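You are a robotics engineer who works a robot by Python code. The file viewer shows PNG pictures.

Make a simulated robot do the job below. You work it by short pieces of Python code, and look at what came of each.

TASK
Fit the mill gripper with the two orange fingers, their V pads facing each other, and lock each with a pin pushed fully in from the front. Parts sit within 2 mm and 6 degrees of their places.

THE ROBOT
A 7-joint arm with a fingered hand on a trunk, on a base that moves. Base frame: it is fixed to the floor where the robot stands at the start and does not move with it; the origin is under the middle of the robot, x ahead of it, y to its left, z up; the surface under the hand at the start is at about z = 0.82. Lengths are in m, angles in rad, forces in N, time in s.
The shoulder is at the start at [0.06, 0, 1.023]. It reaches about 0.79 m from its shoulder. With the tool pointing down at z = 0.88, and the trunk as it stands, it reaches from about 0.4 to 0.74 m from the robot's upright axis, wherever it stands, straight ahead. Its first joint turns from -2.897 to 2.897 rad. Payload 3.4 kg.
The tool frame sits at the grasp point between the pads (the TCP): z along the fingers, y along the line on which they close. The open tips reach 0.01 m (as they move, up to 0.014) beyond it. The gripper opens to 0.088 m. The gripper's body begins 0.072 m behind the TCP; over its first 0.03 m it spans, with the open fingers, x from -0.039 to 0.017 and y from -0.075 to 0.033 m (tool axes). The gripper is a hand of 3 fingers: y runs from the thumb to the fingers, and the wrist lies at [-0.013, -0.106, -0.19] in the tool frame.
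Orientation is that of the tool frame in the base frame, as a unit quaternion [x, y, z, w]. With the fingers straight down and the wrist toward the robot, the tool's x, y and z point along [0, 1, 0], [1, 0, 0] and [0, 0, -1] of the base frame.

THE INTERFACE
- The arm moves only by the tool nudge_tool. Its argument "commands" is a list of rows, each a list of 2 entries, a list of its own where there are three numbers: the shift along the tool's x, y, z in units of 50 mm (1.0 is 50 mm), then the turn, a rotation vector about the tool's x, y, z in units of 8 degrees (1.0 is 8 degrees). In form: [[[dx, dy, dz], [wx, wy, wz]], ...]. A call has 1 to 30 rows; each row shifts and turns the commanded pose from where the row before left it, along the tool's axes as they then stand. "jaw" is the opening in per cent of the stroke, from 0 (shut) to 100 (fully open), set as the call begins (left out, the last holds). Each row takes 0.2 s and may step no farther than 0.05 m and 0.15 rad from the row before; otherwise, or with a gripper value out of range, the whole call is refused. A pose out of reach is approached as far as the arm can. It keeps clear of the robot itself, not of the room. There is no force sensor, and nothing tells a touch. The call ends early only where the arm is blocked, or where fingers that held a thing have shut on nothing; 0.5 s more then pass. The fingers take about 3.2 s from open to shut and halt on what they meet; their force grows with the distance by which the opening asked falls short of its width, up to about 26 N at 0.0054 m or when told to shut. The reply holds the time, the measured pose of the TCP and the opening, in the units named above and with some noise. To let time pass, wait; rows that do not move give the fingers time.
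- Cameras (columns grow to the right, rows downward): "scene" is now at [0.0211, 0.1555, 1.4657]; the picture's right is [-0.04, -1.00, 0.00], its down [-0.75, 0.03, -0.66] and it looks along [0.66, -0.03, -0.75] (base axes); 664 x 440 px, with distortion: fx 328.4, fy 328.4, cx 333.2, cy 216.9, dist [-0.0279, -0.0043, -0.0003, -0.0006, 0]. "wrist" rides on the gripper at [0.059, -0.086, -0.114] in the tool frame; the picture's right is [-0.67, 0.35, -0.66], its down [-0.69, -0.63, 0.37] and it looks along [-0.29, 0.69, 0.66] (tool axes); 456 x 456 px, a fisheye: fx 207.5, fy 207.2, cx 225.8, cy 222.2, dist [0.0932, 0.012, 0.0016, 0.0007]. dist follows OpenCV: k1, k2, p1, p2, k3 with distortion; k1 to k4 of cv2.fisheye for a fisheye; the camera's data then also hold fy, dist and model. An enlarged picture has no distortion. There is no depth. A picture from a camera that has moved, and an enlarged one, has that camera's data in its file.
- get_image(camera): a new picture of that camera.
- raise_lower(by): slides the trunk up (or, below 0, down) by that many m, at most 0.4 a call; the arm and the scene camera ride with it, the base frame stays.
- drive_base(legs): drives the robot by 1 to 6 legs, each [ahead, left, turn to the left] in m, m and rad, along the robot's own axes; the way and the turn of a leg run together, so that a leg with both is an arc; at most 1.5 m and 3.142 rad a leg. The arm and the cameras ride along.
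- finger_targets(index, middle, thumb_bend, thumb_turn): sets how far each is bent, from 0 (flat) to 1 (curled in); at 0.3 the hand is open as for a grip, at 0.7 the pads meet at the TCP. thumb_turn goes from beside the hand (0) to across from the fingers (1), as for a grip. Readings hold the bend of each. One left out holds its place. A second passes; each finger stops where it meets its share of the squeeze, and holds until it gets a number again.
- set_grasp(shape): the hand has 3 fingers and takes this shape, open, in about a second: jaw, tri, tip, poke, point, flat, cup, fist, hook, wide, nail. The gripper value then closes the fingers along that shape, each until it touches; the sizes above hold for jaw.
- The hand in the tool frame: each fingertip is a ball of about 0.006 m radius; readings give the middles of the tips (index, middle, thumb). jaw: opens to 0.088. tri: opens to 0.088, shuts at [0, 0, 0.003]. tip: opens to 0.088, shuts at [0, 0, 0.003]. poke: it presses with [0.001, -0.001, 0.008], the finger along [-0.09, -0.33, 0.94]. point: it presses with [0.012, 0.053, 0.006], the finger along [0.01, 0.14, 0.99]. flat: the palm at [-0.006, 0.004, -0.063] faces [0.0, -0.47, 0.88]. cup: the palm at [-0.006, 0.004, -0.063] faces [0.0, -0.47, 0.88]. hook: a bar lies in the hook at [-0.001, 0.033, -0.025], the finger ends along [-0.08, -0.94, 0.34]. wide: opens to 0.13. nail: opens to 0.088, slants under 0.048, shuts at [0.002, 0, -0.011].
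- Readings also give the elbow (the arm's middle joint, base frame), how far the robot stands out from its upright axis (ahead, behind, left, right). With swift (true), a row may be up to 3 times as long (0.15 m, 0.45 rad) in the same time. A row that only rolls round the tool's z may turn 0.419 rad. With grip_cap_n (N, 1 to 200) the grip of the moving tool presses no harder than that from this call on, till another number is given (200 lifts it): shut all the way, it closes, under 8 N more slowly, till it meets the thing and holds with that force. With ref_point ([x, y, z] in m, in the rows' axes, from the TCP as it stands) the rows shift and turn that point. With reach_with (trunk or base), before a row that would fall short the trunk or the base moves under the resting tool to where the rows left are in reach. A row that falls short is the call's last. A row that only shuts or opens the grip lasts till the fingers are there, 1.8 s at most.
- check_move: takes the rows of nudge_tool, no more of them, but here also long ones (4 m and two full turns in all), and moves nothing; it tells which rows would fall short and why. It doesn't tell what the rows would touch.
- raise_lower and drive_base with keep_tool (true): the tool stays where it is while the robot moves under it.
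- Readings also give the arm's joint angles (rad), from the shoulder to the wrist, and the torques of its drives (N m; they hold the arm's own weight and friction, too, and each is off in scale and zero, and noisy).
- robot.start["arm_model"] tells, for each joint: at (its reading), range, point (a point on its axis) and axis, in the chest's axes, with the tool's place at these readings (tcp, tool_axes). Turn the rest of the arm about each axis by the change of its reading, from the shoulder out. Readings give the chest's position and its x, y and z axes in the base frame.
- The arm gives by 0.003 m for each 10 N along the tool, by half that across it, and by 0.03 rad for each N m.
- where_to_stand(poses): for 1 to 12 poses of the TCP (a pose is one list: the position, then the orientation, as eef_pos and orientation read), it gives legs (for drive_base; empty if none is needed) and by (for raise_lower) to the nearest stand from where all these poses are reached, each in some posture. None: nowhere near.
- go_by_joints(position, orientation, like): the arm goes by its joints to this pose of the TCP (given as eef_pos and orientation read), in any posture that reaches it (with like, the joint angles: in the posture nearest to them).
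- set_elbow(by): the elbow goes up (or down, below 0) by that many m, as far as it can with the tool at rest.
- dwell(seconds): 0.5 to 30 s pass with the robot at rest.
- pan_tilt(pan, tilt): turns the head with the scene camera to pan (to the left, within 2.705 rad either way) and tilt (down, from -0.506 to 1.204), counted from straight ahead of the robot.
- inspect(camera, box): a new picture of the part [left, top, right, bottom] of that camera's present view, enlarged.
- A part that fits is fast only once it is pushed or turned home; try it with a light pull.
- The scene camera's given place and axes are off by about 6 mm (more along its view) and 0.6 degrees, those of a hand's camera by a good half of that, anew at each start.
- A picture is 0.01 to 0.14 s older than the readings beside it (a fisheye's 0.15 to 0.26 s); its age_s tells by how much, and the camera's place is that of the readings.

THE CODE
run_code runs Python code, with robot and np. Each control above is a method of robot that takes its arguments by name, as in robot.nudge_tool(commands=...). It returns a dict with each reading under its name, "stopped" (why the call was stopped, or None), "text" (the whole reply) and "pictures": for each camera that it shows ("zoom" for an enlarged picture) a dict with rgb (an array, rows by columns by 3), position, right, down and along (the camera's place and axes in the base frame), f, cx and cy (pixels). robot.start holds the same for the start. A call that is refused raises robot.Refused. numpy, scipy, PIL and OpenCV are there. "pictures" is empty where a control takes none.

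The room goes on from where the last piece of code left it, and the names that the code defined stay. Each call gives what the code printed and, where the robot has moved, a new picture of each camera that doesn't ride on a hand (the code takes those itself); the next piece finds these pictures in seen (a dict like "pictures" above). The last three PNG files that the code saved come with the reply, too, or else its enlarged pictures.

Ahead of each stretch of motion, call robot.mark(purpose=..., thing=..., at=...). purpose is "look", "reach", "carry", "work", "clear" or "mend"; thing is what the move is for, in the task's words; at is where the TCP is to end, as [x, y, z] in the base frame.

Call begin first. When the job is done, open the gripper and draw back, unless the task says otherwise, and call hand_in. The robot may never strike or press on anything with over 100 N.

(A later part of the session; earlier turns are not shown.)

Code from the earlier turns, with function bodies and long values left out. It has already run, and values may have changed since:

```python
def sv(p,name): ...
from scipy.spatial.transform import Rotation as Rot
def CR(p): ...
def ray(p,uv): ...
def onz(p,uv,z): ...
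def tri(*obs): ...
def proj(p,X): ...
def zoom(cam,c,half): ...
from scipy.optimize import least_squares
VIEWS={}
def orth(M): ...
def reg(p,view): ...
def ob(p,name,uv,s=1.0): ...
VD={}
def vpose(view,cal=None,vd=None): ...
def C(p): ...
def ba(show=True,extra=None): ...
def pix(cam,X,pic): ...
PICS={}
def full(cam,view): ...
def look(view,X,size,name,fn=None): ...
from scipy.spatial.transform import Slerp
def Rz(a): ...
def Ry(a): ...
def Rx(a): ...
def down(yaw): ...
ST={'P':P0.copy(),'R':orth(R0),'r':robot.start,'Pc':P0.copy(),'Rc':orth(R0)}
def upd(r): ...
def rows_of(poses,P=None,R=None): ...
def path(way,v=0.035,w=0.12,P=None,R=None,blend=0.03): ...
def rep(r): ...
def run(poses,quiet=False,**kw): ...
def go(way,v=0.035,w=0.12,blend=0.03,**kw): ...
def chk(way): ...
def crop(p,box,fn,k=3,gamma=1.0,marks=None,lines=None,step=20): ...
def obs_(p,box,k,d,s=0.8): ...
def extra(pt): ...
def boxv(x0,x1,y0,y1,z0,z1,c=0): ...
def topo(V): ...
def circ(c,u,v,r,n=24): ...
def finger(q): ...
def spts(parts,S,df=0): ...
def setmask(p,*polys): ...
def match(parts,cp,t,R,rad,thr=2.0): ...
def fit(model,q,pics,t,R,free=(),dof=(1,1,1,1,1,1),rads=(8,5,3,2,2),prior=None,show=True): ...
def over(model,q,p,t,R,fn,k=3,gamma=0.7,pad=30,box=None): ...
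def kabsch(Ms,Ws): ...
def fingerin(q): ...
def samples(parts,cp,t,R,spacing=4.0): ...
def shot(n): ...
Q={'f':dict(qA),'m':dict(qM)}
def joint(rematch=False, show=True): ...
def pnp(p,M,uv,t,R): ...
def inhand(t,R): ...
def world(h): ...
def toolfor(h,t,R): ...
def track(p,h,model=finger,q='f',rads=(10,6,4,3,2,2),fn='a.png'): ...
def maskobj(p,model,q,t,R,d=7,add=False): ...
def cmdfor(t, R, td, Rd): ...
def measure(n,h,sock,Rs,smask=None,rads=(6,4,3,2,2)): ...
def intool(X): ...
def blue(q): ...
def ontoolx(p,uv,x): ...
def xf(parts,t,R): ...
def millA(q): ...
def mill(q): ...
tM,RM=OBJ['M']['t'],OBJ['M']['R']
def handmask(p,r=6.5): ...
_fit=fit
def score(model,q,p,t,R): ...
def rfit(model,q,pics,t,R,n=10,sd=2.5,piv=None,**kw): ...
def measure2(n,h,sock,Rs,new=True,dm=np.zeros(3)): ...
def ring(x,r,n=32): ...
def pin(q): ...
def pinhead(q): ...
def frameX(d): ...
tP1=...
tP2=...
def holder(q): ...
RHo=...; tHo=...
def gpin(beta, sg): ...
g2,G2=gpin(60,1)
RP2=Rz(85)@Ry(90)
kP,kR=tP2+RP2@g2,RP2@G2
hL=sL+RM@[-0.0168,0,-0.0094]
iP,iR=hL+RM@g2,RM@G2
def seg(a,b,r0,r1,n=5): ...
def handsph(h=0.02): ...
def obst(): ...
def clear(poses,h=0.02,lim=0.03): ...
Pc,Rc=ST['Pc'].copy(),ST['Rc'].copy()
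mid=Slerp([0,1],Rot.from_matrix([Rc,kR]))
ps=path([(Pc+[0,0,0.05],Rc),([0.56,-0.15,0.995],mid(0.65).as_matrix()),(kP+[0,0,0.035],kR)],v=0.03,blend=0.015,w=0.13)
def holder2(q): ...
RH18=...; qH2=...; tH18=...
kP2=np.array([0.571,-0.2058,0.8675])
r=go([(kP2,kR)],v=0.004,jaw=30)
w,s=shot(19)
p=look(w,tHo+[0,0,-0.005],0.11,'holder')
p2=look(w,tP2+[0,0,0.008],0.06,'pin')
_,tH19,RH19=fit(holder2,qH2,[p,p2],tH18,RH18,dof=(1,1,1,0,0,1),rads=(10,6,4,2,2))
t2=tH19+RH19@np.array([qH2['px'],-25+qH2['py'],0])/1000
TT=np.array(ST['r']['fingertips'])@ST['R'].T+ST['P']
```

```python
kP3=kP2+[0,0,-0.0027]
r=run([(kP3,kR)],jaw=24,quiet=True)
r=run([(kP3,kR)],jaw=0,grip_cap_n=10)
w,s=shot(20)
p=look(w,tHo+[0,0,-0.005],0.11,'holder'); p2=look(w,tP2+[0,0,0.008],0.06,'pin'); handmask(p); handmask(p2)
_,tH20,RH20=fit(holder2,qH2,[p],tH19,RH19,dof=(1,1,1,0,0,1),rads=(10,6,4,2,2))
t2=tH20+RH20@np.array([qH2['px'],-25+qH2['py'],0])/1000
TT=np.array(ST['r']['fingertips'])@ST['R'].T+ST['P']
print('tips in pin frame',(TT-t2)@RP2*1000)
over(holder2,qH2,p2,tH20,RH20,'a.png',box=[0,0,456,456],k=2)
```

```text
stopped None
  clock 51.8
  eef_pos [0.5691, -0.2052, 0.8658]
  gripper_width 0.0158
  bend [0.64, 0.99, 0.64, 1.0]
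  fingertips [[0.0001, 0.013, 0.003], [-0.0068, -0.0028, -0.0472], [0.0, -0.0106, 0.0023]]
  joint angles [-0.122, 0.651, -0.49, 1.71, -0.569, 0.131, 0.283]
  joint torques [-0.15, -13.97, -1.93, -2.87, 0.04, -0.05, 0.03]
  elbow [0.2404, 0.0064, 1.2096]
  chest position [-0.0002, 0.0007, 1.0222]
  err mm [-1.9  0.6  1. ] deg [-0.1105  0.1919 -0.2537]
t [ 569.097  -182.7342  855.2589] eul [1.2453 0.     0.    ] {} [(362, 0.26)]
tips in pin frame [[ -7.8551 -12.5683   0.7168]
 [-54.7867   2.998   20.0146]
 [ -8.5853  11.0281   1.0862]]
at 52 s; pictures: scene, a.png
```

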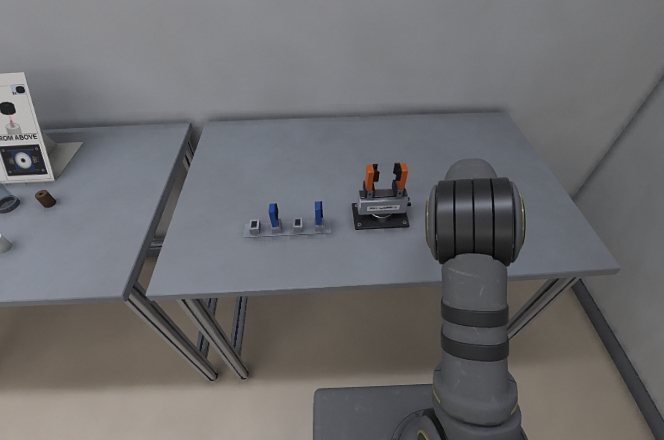

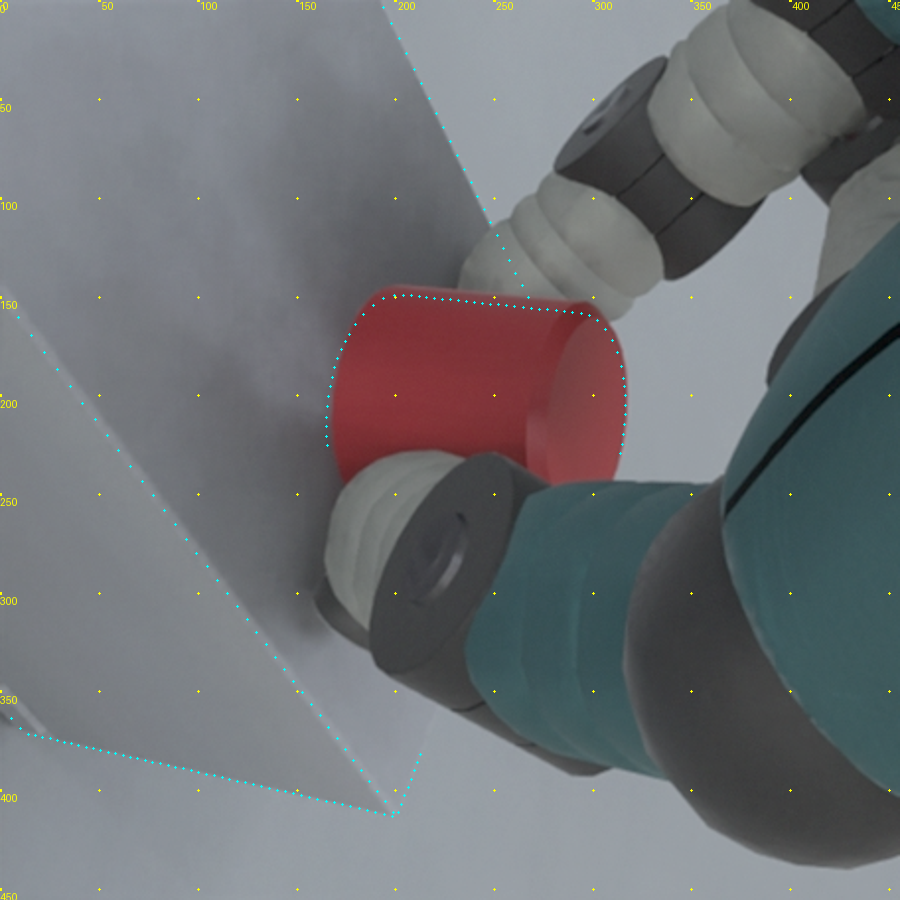

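```python
hP=inhand(t2+[0.0006,0,0],RP2)
robot.mark(purpose='carry',thing='pin to the left finger',at=iP.tolist())
r=run([(kP3+[0,0,z],kR) for z in(0.003,0.009,0.017,0.026,0.036,0.046,0.052)])
w,s=shot(21); t,R=world(hP); p=look(w,t+R@[0.007,0,0],0.062,'pin','b.png'); handmask(p)
PD=(1,1,1,0,1,1)
Q['p'].update(hl=16.5,hr=8,sr=3,sl=30)
q_,t,R=rfit(pin,Q['p'],[p],t,R,dof=PD,free=('hl','sl','sr','tc'))
over(pin,q_,p,t,R,'a.png',box=[0,0,456,456],k=2)
print('tips',(np.array(ST['r']['fingertips'])@ST['R'].T+ST['P']-t)@R*1000, 'axis',R[:,0])
```

```text
stopped None
  clock 53.7
  eef_pos [0.5707, -0.2071, 0.9166]
  gripper_width 0.0163
  bend [0.64, 1.0, 0.64, 1.0]
  fingertips [[0.0006, 0.0126, 0.0031], [-0.007, -0.0022, -0.0474], [-0.0001, -0.0121, 0.0021]]
  joint angles [-0.024, 0.518, -0.367, 1.676, -0.545, 0.272, 0.157]
  joint torques [0.0, -15.34, -0.99, -3.96, 0.0, -0.23, -0.02]
  elbow [0.2157, -0.0083, 1.2326]
  chest position [-0.0001, 0.0006, 1.0222]
  err mm [-0.3 -1.3 -0.2] deg [-0.1105  0.1919 -0.2537]
t [ 571.993  -210.0471  907.3606] eul [151.2809  89.0183  64.3344] {'hl': np.float64(16.62), 'sl': np.float64(30.44), 'sr': np.float64(3.01), 'tc': np.float64(1.91)} [(146, 0.19)]
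tips [[ -6.3775 -10.996    1.4011]
 [-53.5515   3.6534  21.0749]
 [ -7.2843  13.7028   2.2541]] axis [-0.015   0.0082 -0.9999]
at 54 s; pictures: scene, b.png, a.png
```

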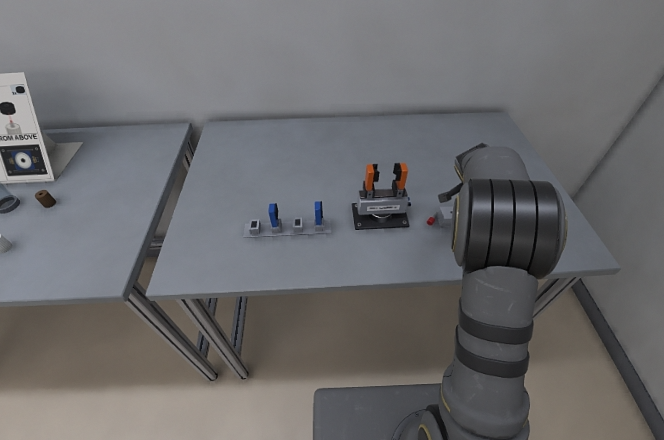

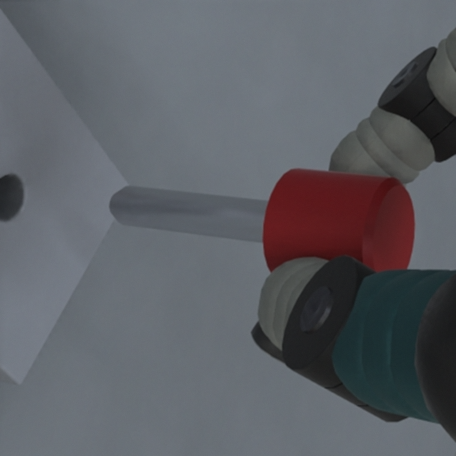

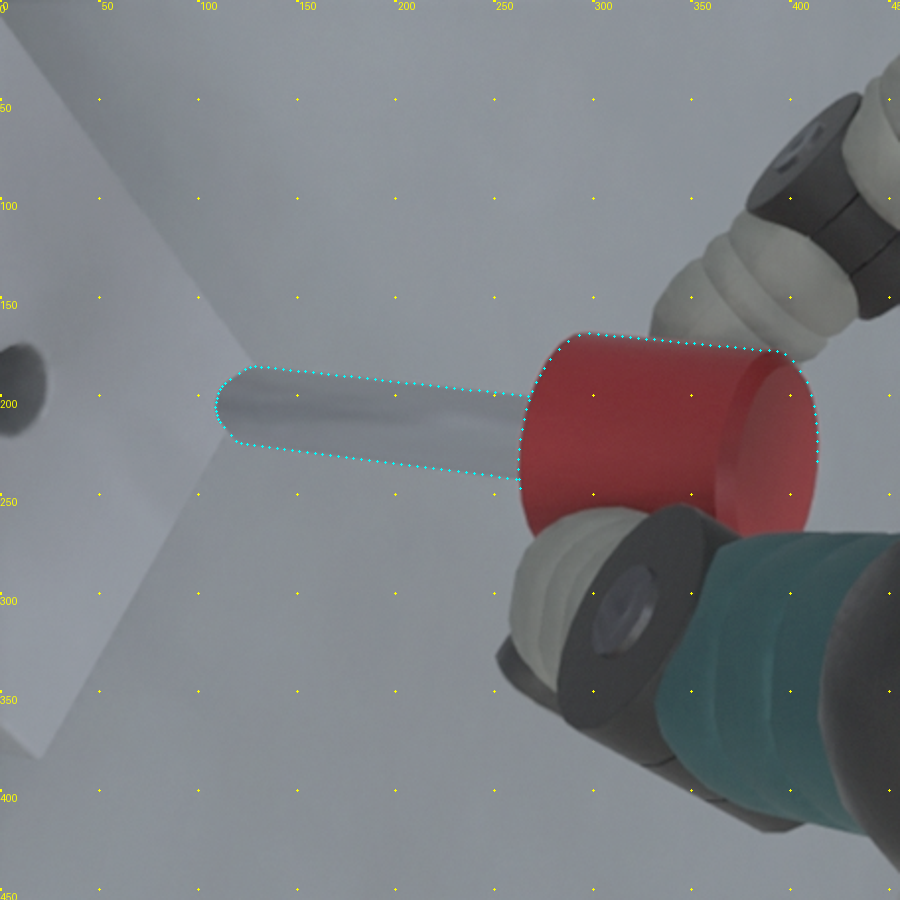

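```python
def pin(q):
    return [('sil',np.vstack([ring(-q['hl'],q['hr']-q['hc']),ring(-q['hl']+q['hd'],q['hr']),ring(-q['fc'],q['hr']),ring(0,q['hr']-q['fc'])])),
            ('loop',ring(-q['hl']-0.03,q['hr']-q['hc']),np.array([-1.,0,0])),
            ('loop',ring(-q['hl']+q['hd'],q['hr']+0.05),np.array([-1.,0,0])),
            ('sil',np.vstack([ring(0,q['sr']),ring(q['sl']-q['tc'],q['sr']),ring(q['sl'],q['tr'])]))]
def pinhead(q): return pin(q)[:3]
Q['p']=dict(hl=16.5,hr=8,sl=30,sr=3,hc=1.0,hd=1.0,fc=0.8,tc=2,tr=1.8,r=3.7,px=0,py=0,h=35)
def holder2(q):
    return [('all',boxv(-20,20,-50,50,-q['h'],0))]+[('loop',circ([0,25,0.05],[1,0,0],[0,1,0],q['r']),np.array([0,0,1.]))]+xf(pinhead(q),np.array([q['px'],-25+q['py'],0.]),Ry(90))
def pinscene(q):
    return holder2(q)+xf(pin(q),np.array([q['x1'],q['y1'],q['z1']]),Rz(q['a1'])@Ry(q['b1']))
d=RHo.T@(tP1-tHo)*1000
qS=dict(Q['p'],x1=d[0],y1=d[1],z1=d[2],a1=-40.3,b1=0)
pics=[dict(PICS['s1','pins'],mask=None),PICS['s2','pins'],PICS['w6','pins'],PICS['w17','pins'],PICS['w18','pin1'],PICS['w18','holder'],PICS['w18','pin']]
def multifit(model,q,pics,t,R,free,iters=(5,3,2,2)):
    q=dict(q); vs=sorted({p['view'] for p in pics}); ts={}
    for v in vs: ts[v]=_fit(model,q,[p for p in pics if p['view']==v],t,R,dof=(1,1,1,0,0,0),rads=(10,6,3),show=False)[1]
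    cps=[C(p) for p in pics]
    for rad in iters:
        M=[match(model(q),cp,ts[cp['view']],R,rad) for cp in cps]
        def un(x):
            qq=dict(q)
            for k,v in zip(free,x): qq[k]+=v
            return qq,{v:ts[v]+x[len(free)+3*i:len(free)+3*i+3]/1000 for i,v in enumerate(vs)}
        def res(x):
            qq,tt=un(x); parts=model(qq)
            return np.concatenate([((proj(cp,spts(parts,m[0])@R.T+tt[cp['view']])-m[1])*m[2]).sum(1)*m[3] for cp,m in zip(cps,M) if m]+[x*0.5])
        q,ts=un(least_squares(res,np.zeros(len(free)+3*len(vs)),loss='cauchy',f_scale=0.6).x); q['fc']=max(q['fc'],0.05)
    print({k:round(float(q[k]),2) for k in free},ts); return q,ts
qS,tsS=multifit(pinscene,qS,pics,tHo,RHo,('hl','hr','sl','sr','hc','hd','fc','tc','tr','r','px','py','x1','y1','z1','a1','b1'))
over(pinscene,qS,PICS['w18','pin1'],tsS['w18'],RHo,'a.png',box=[170,180,456,400],k=4); over(pinscene,qS,PICS['w18','pin'],tsS['w18'],RHo,'b.png',box=[150,120,350,300],k=4)
over(pinscene,qS,PICS['w17','pins'],tsS['w17'],RHo,'c.png',box=[100,190,300,390],k=4)
```

```text
{'hl': 16.29, 'hr': 7.97, 'sl': 31.03, 'sr': 3.01, 'hc': 0.94, 'hd': 1.02, 'fc': 0.23, 'tc': 2.09, 'tr': 1.54, 'r': 3.75, 'px': 0.09, 'py': -0.26, 'x1': 3.32, 'y1': 68.18, 'z1': -27.99, 'a1': -40.18, 'b1': -0.04} {'s1': array([ 0.5693, -0.1836,  0.8523]), 's2': array([ 0.5701, -0.1838,  0.8514]), 'w17': array([ 0.5677, -0.1831,  0.8534]), 'w18': array([ 0.5704, -0.1833,  0.8542]), 'w6': array([ 0.5684, -0.1837,  0.8528])}
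at 54 s; pictures: a.png, b.png, c.png
```

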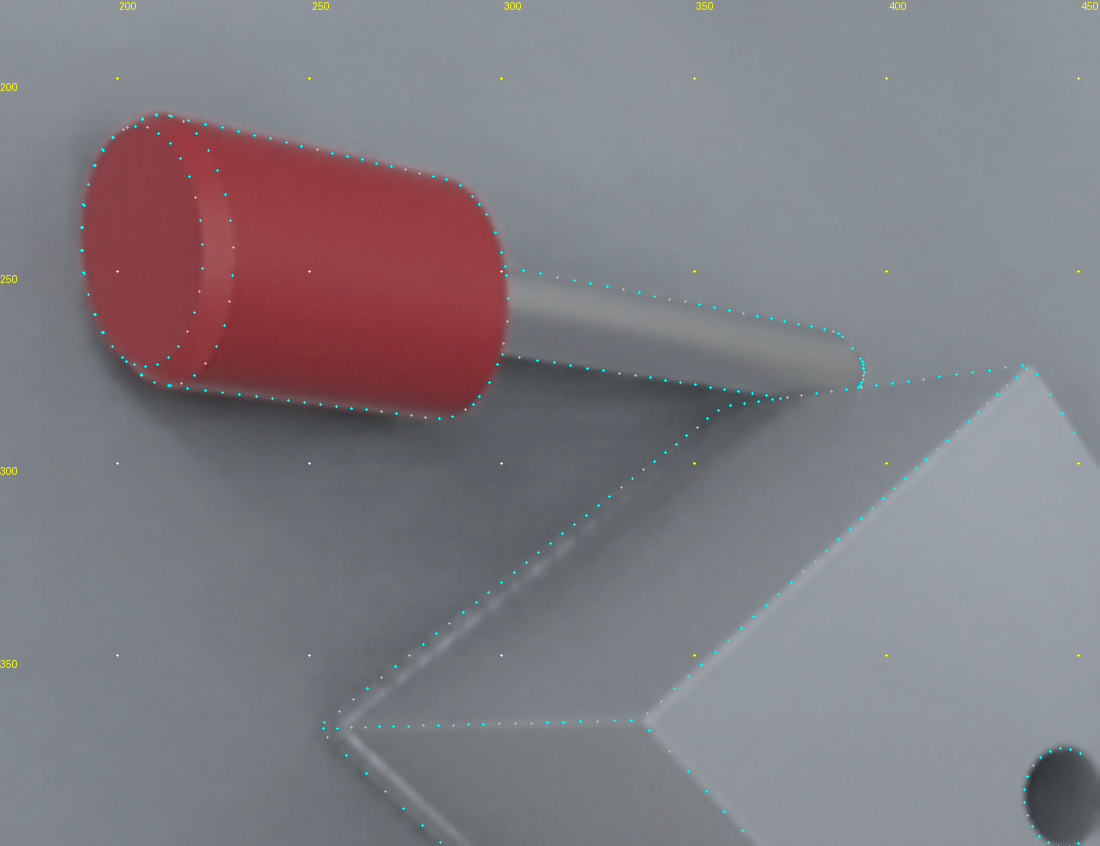

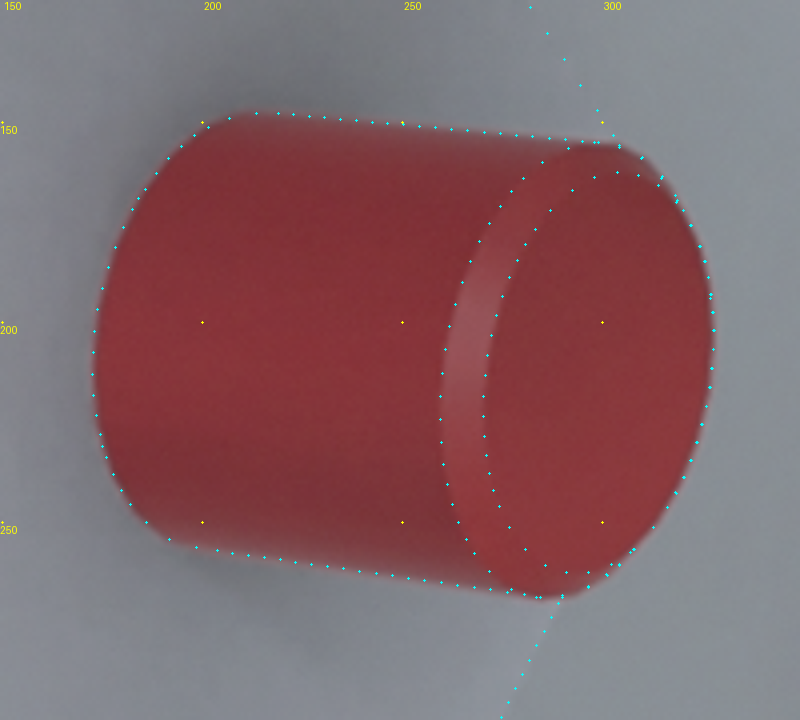

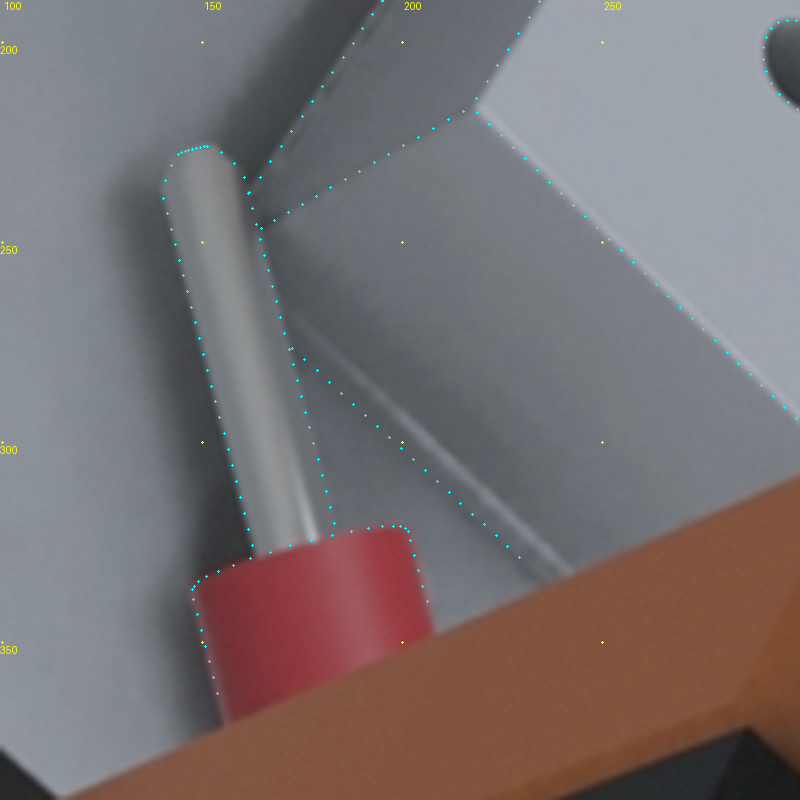

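```python
Q['p']=dict(qS); Q['p'].update(hl=16.2,hr=8.0,sl=31.0,sr=3.0,hc=1.0,hd=1.0,fc=0.15,tc=2.0,tr=1.5)
p=PICS['w21','pin']; t,R=world(hP)
_,t,R=rfit(pin,Q['p'],[p],t,R,dof=PD); over(pin,Q['p'],p,t,R,'a.png',box=[80,130,456,330],k=3)
def unroll(R,Rref):
    x=R[:,0]; return Rot.align_vectors([x],[Rref[:,0]])[0].as_matrix()@Rref
R=unroll(R,RP2)
print('tips',(np.array(ST['r']['fingertips'])@ST['R'].T+ST['P']-t)@R*1000, 'axis',R[:,0]); print(hP[0],inhand(t,R)[0])
hP21=inhand(t,R)
iP,iR=toolfor(hP21,hL,RM); ax=RM[:,0]
mid=Slerp([0,1],Rot.from_matrix([kR,iR]))
ps=path([([0.50,-0.13,0.935],mid(0.35).as_matrix()),(iP-0.068*ax+[0,-0.01,0.003],iR),(iP-0.042*ax,iR)],v=0.03,blend=0.02,w=0.12)
clear(ps,h=0.012); print(len(ps)); print(robot.check_move(commands=rows_of(ps))['text'])
```

```text
t [ 571.6296 -209.4768  908.1509] eul [154.7195  89.1367  69.0384] {} [(188, 0.22)]
tips [[ -5.5819 -11.3748   1.2227]
 [-52.8116   3.8613  20.3086]
 [ -6.5271  13.3373   1.2345]] axis [-0.0136  0.0064 -0.9999]
[0.0034 0.0011 0.0102] [0.0023 0.0012 0.0084]
{}
20
every row is in reach
fingertips at the last pose, as now bent (base frame): [[0.529, 0.04, 0.919], [0.48, 0.055, 0.938], [0.527, 0.065, 0.919]]
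at 54 s; pictures: scene, a.png
```

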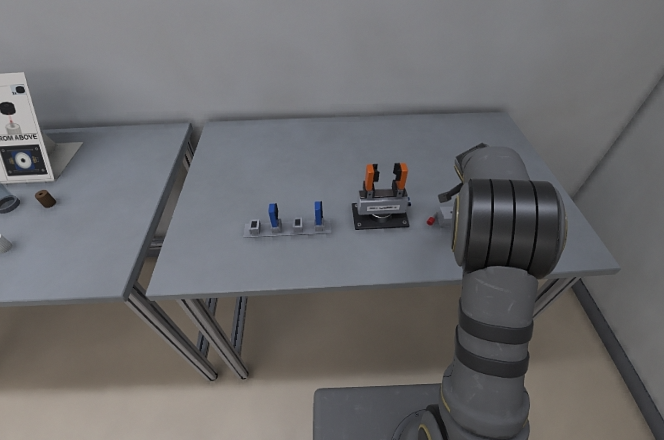

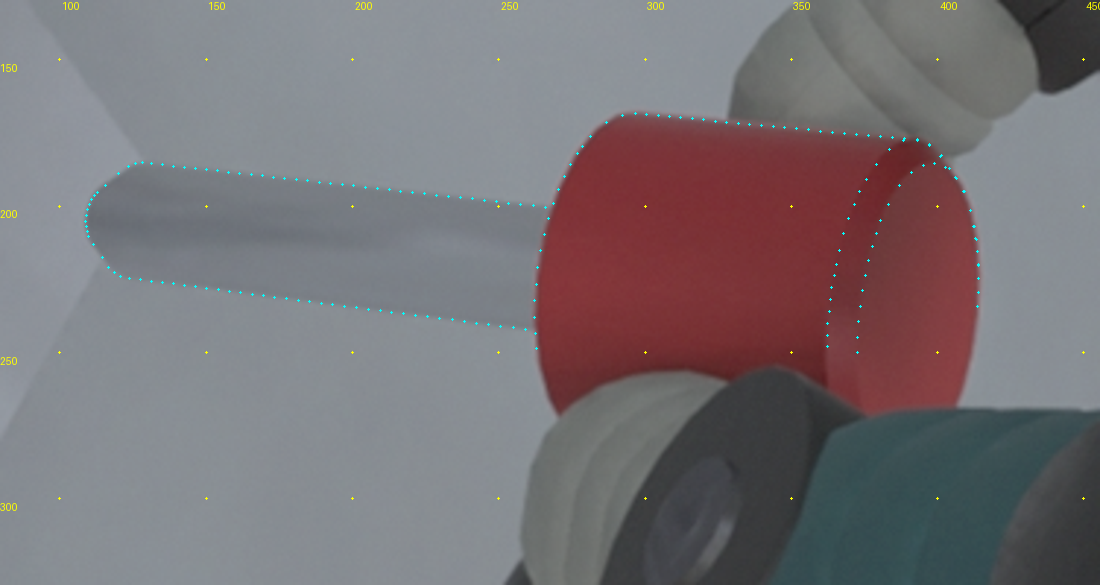

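```python
r=run(ps)
def millF(q): return mill(q)+[('occ',x[1]) for x in xf(finger(Q['f'])[:4],np.array([0,36,0.]),Rz(180))+xf(finger(Q['f'])[:4],np.array([0,-36,0.]),np.eye(3))]
def mpin(n,h,hole,new=True,dm=np.zeros(3),model=None):
    w,s=shot(n) if new else ('w%d'%n,'s%d'%n); t,R=world(h); R0=R.copy(); model=model or pin
    p=look(w,t+R@[0.012,0,0],0.065,'pin'); handmask(p)
    _,t,R=rfit(model,Q['p'],[p],t,R,dof=PD,n=8,sd=2); R=unroll(R,R0)
    p1=look(w,hole+RM@[0.015,0,0],0.07,'sock'); handmask(p1); maskobj(p1,model,Q['p'],t,R,add=True,d=5)
    p0=look(w,tM+[0,0,-0.005],0.12,'socks'); handmask(p0); maskobj(p0,model,Q['p'],t,R,add=True,d=5)
    _,tm,Rm=fit(millF,Q['m'],[p1,p0],tM+dm,RM,dof=(1,1,1,0,0,0),rads=(12,8,5,3,2,2))
    d=tm-tM; print('mill shift',d*1000,'in-hand',inhand(t,R)[0]*1000,inhand(t,R)[1][:,0])
    print('shoulder rel',RM.T@(t-hole-d)*1000,'tip rel',RM.T@(t+R@[.031,0,0]-hole-d)*1000,'axis deg',np.degrees(RM.T@R[:,0])[1:])
    over(model,Q['p'],p,t,R,'a.png',box=[0,60,456,400],k=2.2); over(millF,Q['m'],p1,tm,RM,'b.png',box=[0,0,456,456],k=1.6,gamma=0.55)
    p3=look(s,hole+[-0.02,0,0],0.10,'pin'); over(model,Q['p'],p3,t-d,R,'c.png',box=[100,0,564,440],k=1.6)
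    return t,R,d
t22,R22,d22=mpin(22,hP21,hL); print(hP21[1][:,0])
```

```text
stopped None
  clock 58.7
  eef_pos [0.5249, 0.0527, 0.9206]
  gripper_width 0.0166
  bend [0.63, 1.0, 0.63, 1.0]
  fingertips [[0.0006, 0.0126, 0.0031], [-0.007, -0.0022, -0.0474], [-0.0001, -0.0121, 0.0021]]
  joint angles [-1.688, 1.428, -1.466, 2.155, 0.791, 0.349, 2.025]
  joint torques [0.22, -10.35, -7.91, -0.59, -0.1, -0.44, -0.02]
  elbow [0.063, 0.2596, 1.0553]
  chest position [-0.0013, 0.0016, 1.0219]
  err mm [-0.6825 -1.1705  1.4162] deg [-0.083   0.0828  0.0167]
t [534.2798  51.2035 918.2179] eul [ 3.1977  1.0278 -2.0932] {} [(196, 0.25)]
t [593.8151  16.5552 926.1991] eul [1.239 0.    0.   ] {} [(275, 0.26), (349, 0.26)]
mill shift [ 0.2226 -1.5251 -0.0539] in-hand [2.7051 1.6059 9.2735] [ 0.4915 -0.0448  0.8697]
shoulder rel [-41.9722  -0.0725   1.4188] tip rel [-10.9953   0.9869   0.8627] axis deg [ 1.9579 -1.0278]
[ 0.5063 -0.011   0.8623]
at 59 s; pictures: scene, a.png, b.png, c.png
```

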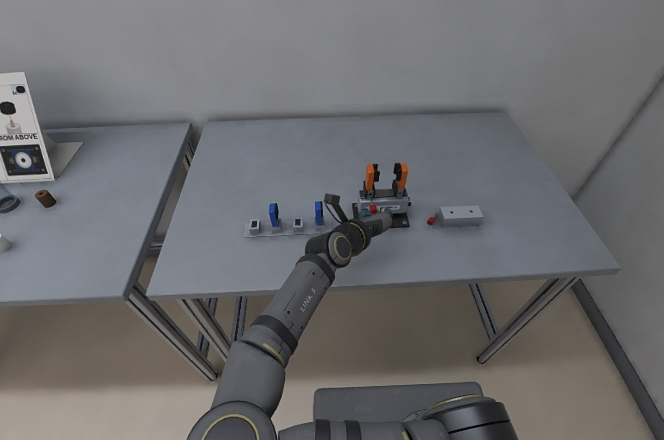

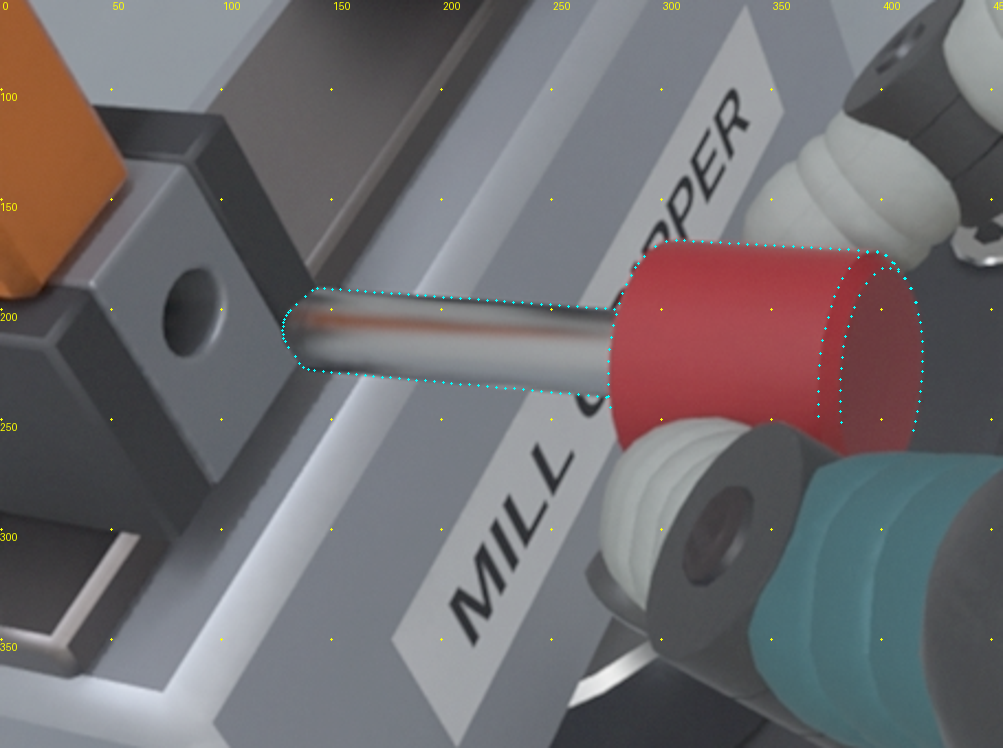

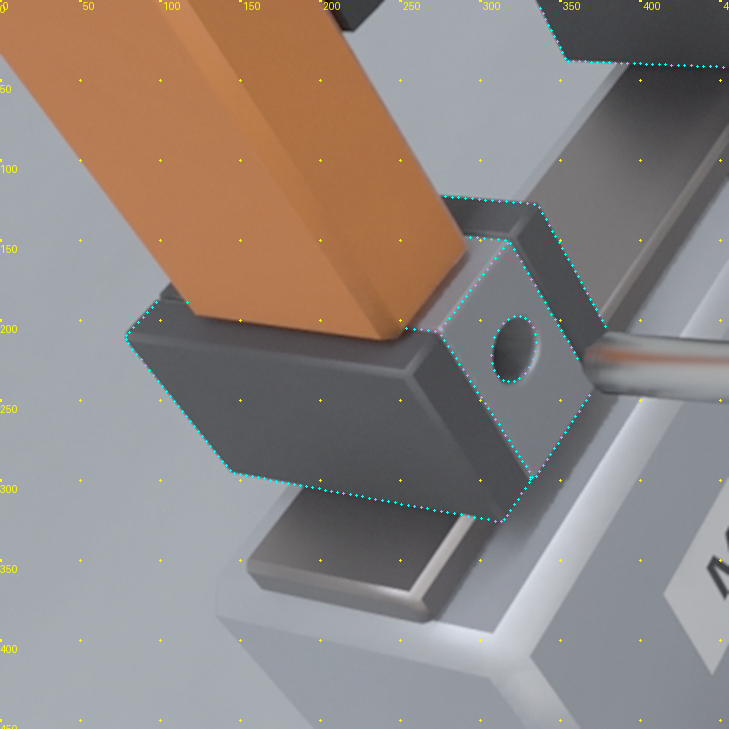

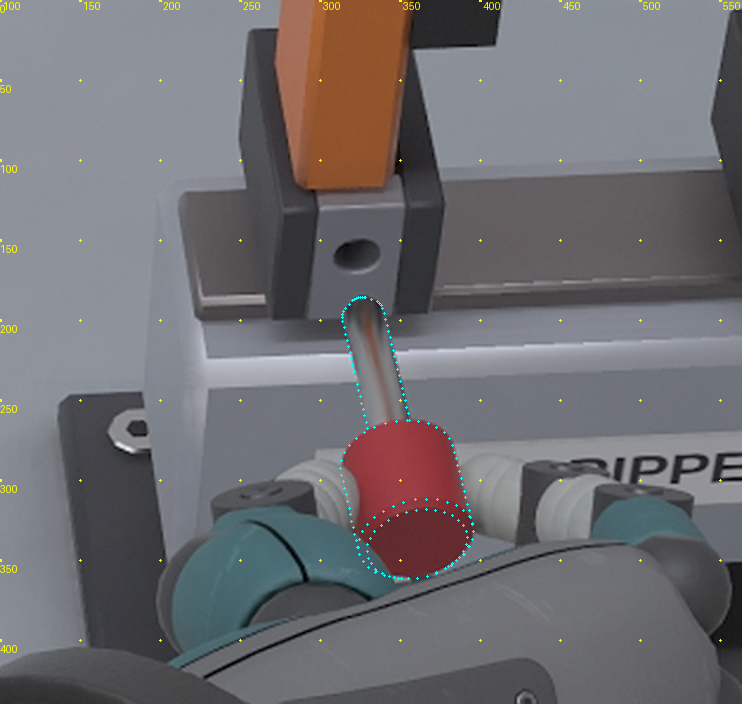

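```python
def both(n,t,R,d,hole,model=None):
    # fit the pin in wrist and scene pictures together, each view registered on the mill
    w,s='w%d'%n,'s%d'%n; model=model or pin; ps_=PICS[s,'pin']
    pm=dict(ps_); maskobj(pm,model,Q['p'],t-d,R,d=9,add=True)
    _,tm,_=fit(millF,Q['m'],[pm],tM,RM,dof=(0,1,1,0,0,0),rads=(6,3,2,2),show=False)
    VD[s]=VD.get(s,np.zeros(6))+np.r_[VIEWS[s][2].T@(tM+d-tm),0,0,0]
    _,t2,R2=fit(model,Q['p'],[PICS[w,'pin'],ps_],t,R,dof=PD,rads=(4,3,2,2)); R2=unroll(R2,R)
    print('BOTH shoulder rel',RM.T@(t2-hole-d)*1000,'tip rel',RM.T@(t2+R2@[.031,0,0]-hole-d)*1000,'axis deg',np.degrees(RM.T@R2[:,0])[1:])
    over(model,Q['p'],ps_,t2,R2,'c.png',box=[100,0,564,440],k=1.6)
    return t2,R2
t22,R22=both(22,t22,R22,d22,hL); hP=inhand(t22,R22)
def aligned(R): return Rot.align_vectors([ax],[R[:,0]])[0].as_matrix()@R
r=go([cmdfor(t22,R22,hL+d22-0.0328*ax,aligned(R22))],v=0.005)
t23,R23,d23=mpin(23,hP,hL,dm=d22); t23,R23=both(23,t23,R23,d23,hL)
```

```text
t [534.2692  51.251  918.2737] eul [ 3.1288  1.0177 -0.0636] {} [(198, 0.25), (148, 0.63)]
BOTH shoulder rel [-41.9817  -0.0248   1.4746] tip rel [-11.0035   0.9974   0.924 ] axis deg [ 1.8892 -1.0177]
  stopped None
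  clock 60.0
  eef_pos [0.5355, 0.0545, 0.9186]
  gripper_width 0.0166
  bend [0.63, 1.0, 0.63, 1.0]
  fingertips [[0.0006, 0.0126, 0.0031], [-0.007, -0.0022, -0.0474], [-0.0001, -0.0121, 0.0021]]
  joint angles [-1.658, 1.491, -1.473, 2.1, 0.792, 0.4, 2.082]
  joint torques [0.16, -9.73, -8.28, -0.32, -0.1, -0.35, 0.03]
  elbow [0.0732, 0.2623, 1.042]
  chest position [-0.0013, 0.0016, 1.0219]
  err mm [0.7254 0.0983 1.0565] deg [-0.1558  0.0257  0.1535]
t [544.3504  52.3802 917.9518] eul [1.3036 0.0116 0.7233] {} [(206, 0.24)]
t [594.6581  17.7995 926.7691] eul [1.239 0.    0.   ] {} [(267, 0.25), (335, 0.26)]
mill shift [ 1.0655 -0.2808  0.5161] in-hand [3.8075 1.9474 8.0594] [ 0.4907 -0.0423  0.8703]
shoulder rel [-32.7481  -0.3396   0.5827] tip rel [-1.7481 -0.3047  0.5765] axis deg [ 0.0646 -0.0116]
t [544.3293  52.4149 918.0235] eul [ 1.2611  0.0125 -0.1569] {} [(207, 0.24), (170, 0.76)]
BOTH shoulder rel [-32.7685  -0.3045   0.6544] tip rel [-1.7685 -0.2926  0.6476] axis deg [ 0.022  -0.0125]
at 60 s; pictures: scene, a.png, b.png, c.png
```

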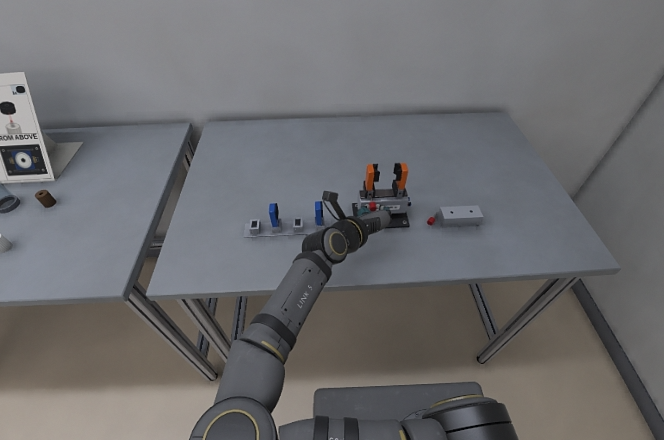

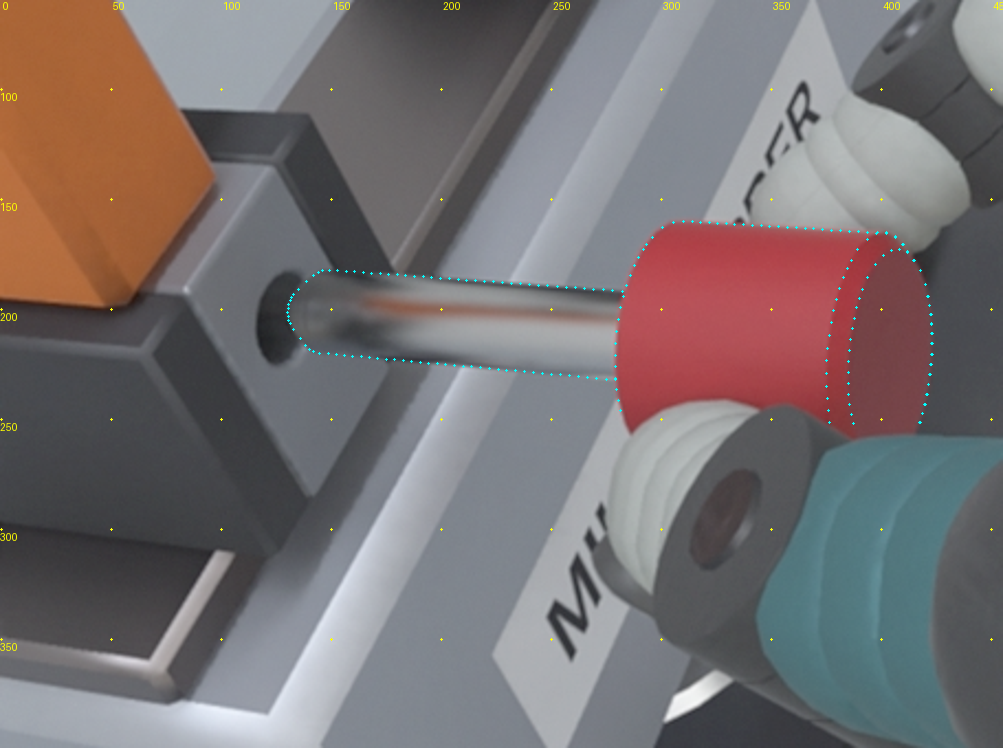

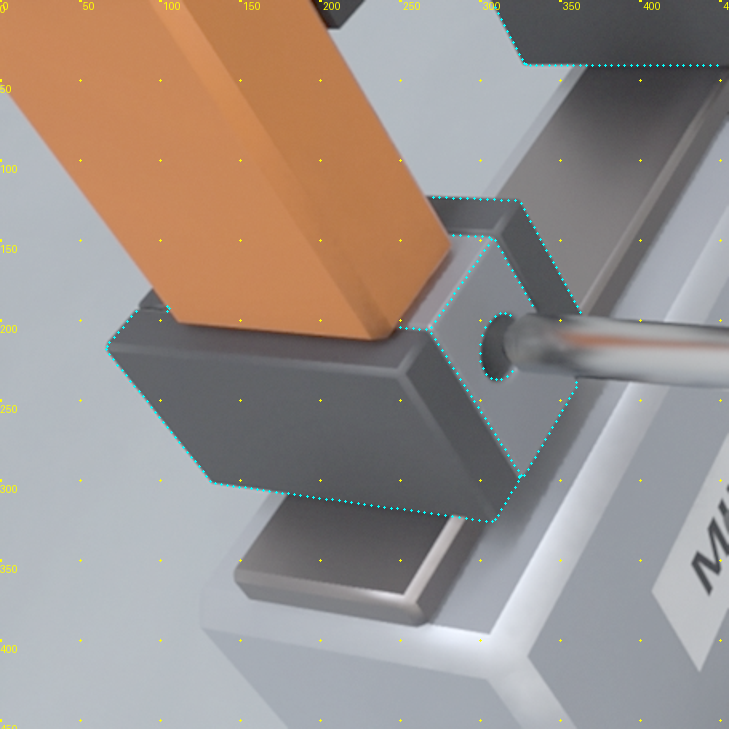

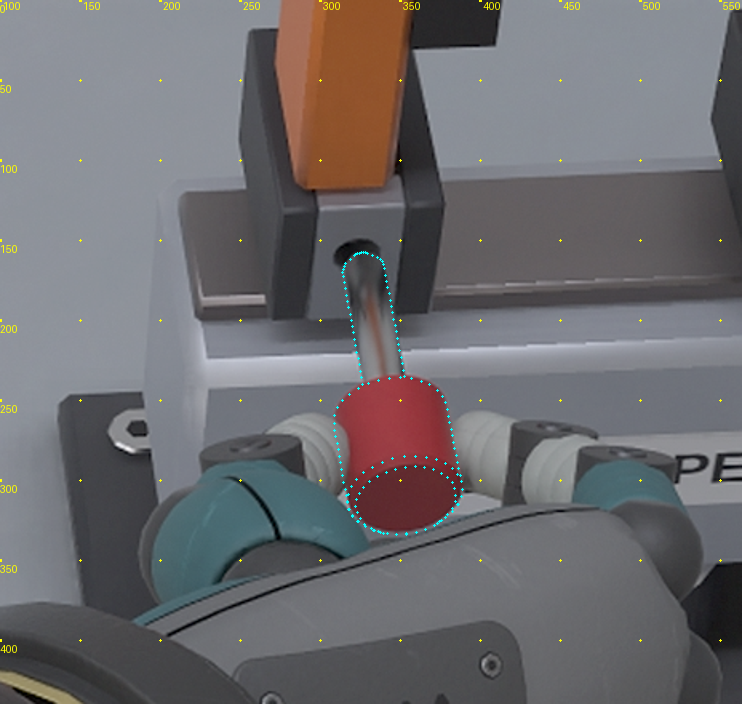

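```python
hP=inhand(t23,R23)
Pc,Rc=ST['Pc']+RM@[0,0.0003,-0.0007],ST['Rc'].copy(); Pbase=Pc.copy()
robot.mark(purpose='work',thing='pin pushed into the left finger',at=(Pc+0.034*ax).tolist())
r=run([(Pc+x*ax,Rc) for x in(0.0008,0.0025,0.005,0.0075,0.010,0.0125,0.015)])
def pinpart(L):
    def m(q): return pin(q)[:3]+[('sil',np.vstack([ring(0,q['sr']),ring(31,q['sr'])])),('occ',np.vstack([ring(L,3.3),ring(33,3.3)]))]
    return m
t24,R24,d24=mpin(24,hP,hL,dm=d23,model=pinpart(15)); t24,R24=both(24,t24,R24,d24,hL,model=pinpart(15))
```

```text
stopped None
  clock 61.8
  eef_pos [0.5496, 0.0552, 0.9177]
  gripper_width 0.0166
  bend [0.63, 1.0, 0.63, 1.0]
  fingertips [[0.0006, 0.0126, 0.0031], [-0.007, -0.0022, -0.0474], [-0.0001, -0.0121, 0.0021]]
  joint angles [-1.6, 1.497, -1.473, 2.039, 0.791, 0.405, 2.082]
  joint torques [-0.04, -10.12, -8.16, -0.17, -0.07, -0.4, 0.08]
  elbow [0.0856, 0.258, 1.0375]
  chest position [-0.0012, 0.0016, 1.0219]
  err mm [-0.1646  0.174   0.8565] deg [-0.4109  0.0863  0.1379]
t [559.6934  51.9812 917.5806] eul [ 1.9379 -0.1282  2.3517] {} [(154, 0.25)]
t [595.531   17.5204 927.8168] eul [1.239 0.    0.   ] {} [(237, 0.23), (309, 0.26)]
mill shift [ 1.9385 -0.5599  1.5638] in-hand [4.8886 3.0174 8.9022] [ 0.4936 -0.0537  0.8681]
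shoulder rel [-18.284   -0.7723  -0.8362] tip rel [12.7136 -0.3942 -0.7669] axis deg [0.6988 0.1282]
t [559.7601  51.8662 917.4848] eul [ 1.8657 -0.168  -0.4107] {} [(153, 0.23), (97, 0.75)]
BOTH shoulder rel [-18.2199  -0.8888  -0.9321] tip rel [12.7781 -0.5497 -0.8411] axis deg [0.6267 0.168 ]
at 62 s; pictures: scene, a.png, b.png, c.png
```

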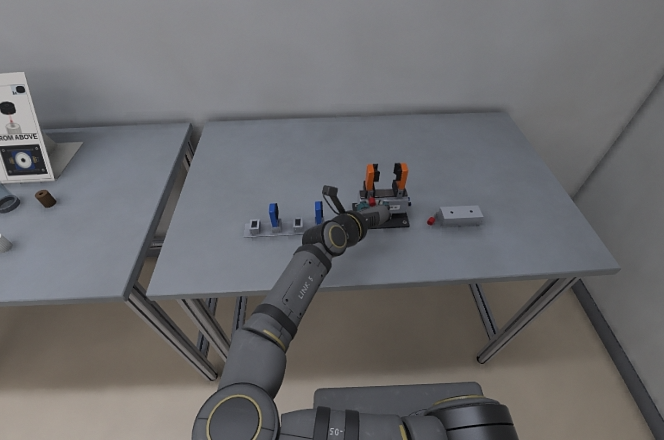

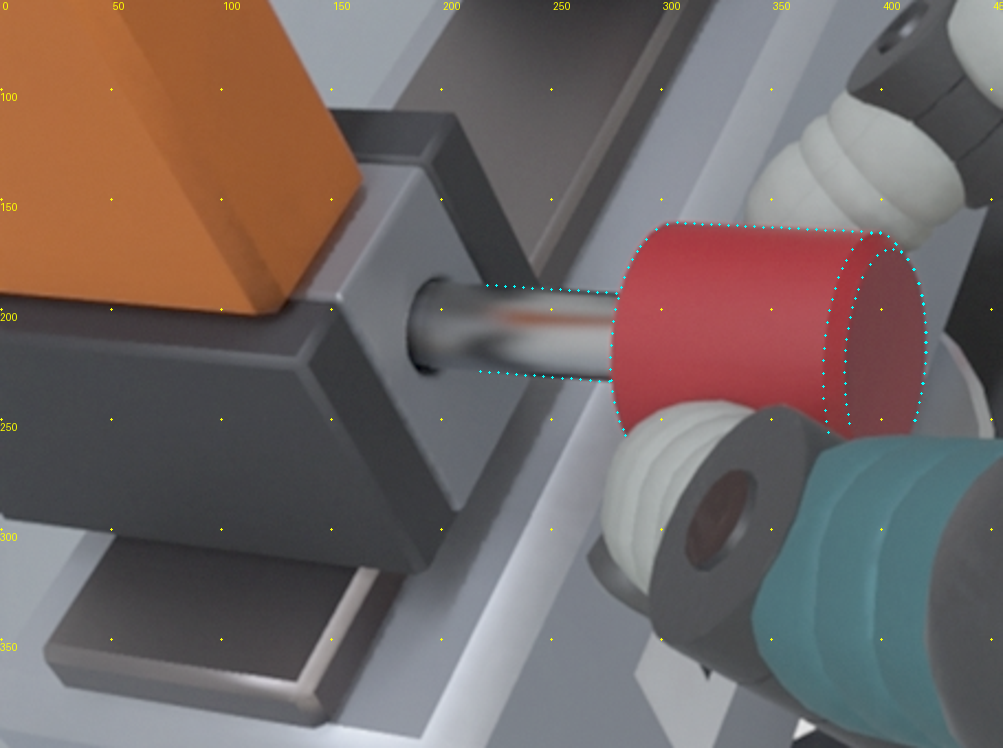

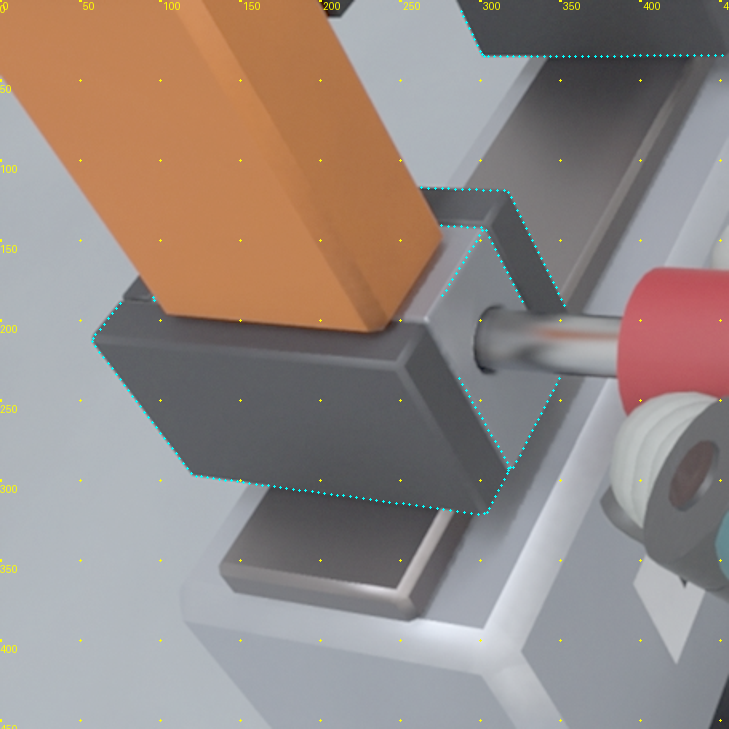

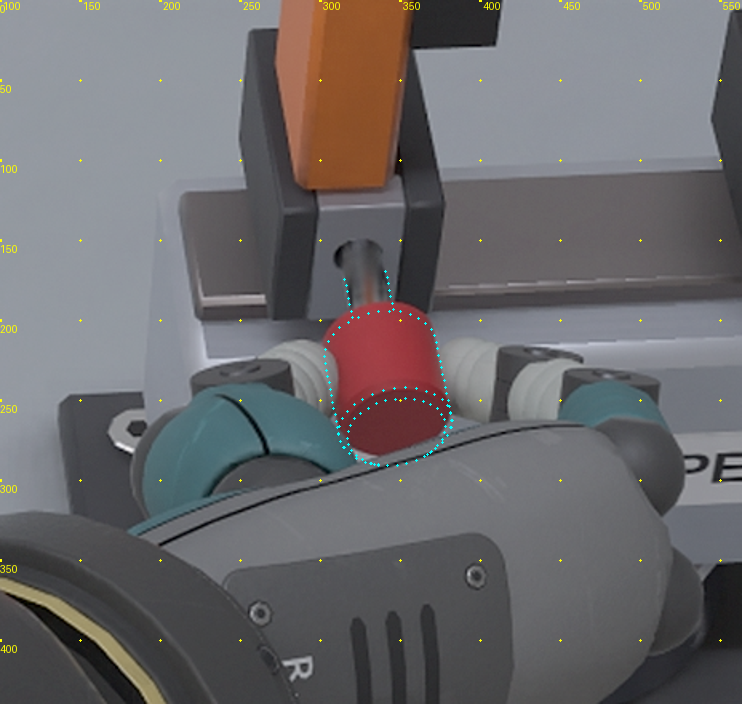

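```python
r=run([(Pbase+x*ax+[0,0.0002,0.0002],Rc) for x in(0.018,0.022,0.026,0.029,0.0315,0.0335,0.035)])
t25,R25,d25=mpin(25,hP,hL,dm=d23,model=pinhead)
crop(PICS['w25','sock'],None,'b.png',2,0.7,step=1000)
```

```text
stopped None
  clock 63.8
  eef_pos [0.5686, 0.0557, 0.9198]
  gripper_width 0.0138
  bend [0.64, 1.0, 0.65, 1.0]
  fingertips [[-0.0009, 0.0121, 0.0033], [-0.0072, -0.0024, -0.0488], [-0.0001, -0.0105, 0.0011]]
  joint angles [-1.532, 1.51, -1.475, 1.958, 0.787, 0.419, 2.087]
  joint torques [-0.03, -11.78, -8.93, -0.35, -0.04, -0.67, -0.01]
  elbow [0.1035, 0.2573, 1.0362]
  chest position [-0.0018, 0.0016, 1.0219]
  err mm [-1.1599  0.0415  2.7565] deg [-0.4109  0.0863  0.1379]
t [575.4503  56.4903 919.9853] eul [-0.3868  4.0742 -0.4666] {} [(69, 0.36)]
t [594.8679  18.4295 926.6117] eul [1.239 0.    0.   ] {} [(205, 0.25), (266, 0.25)]
mill shift [1.2754 0.3492 0.3587] in-hand [ 3.5265 -0.9258  5.856 ] [ 0.4291 -0.0132  0.9032]
shoulder rel [-1.79    2.4719  2.7736] tip rel [29.1192  1.5945  0.5711] axis deg [-1.6215 -4.0707]
at 64 s; pictures: scene, a.png, c.png, b.png
```

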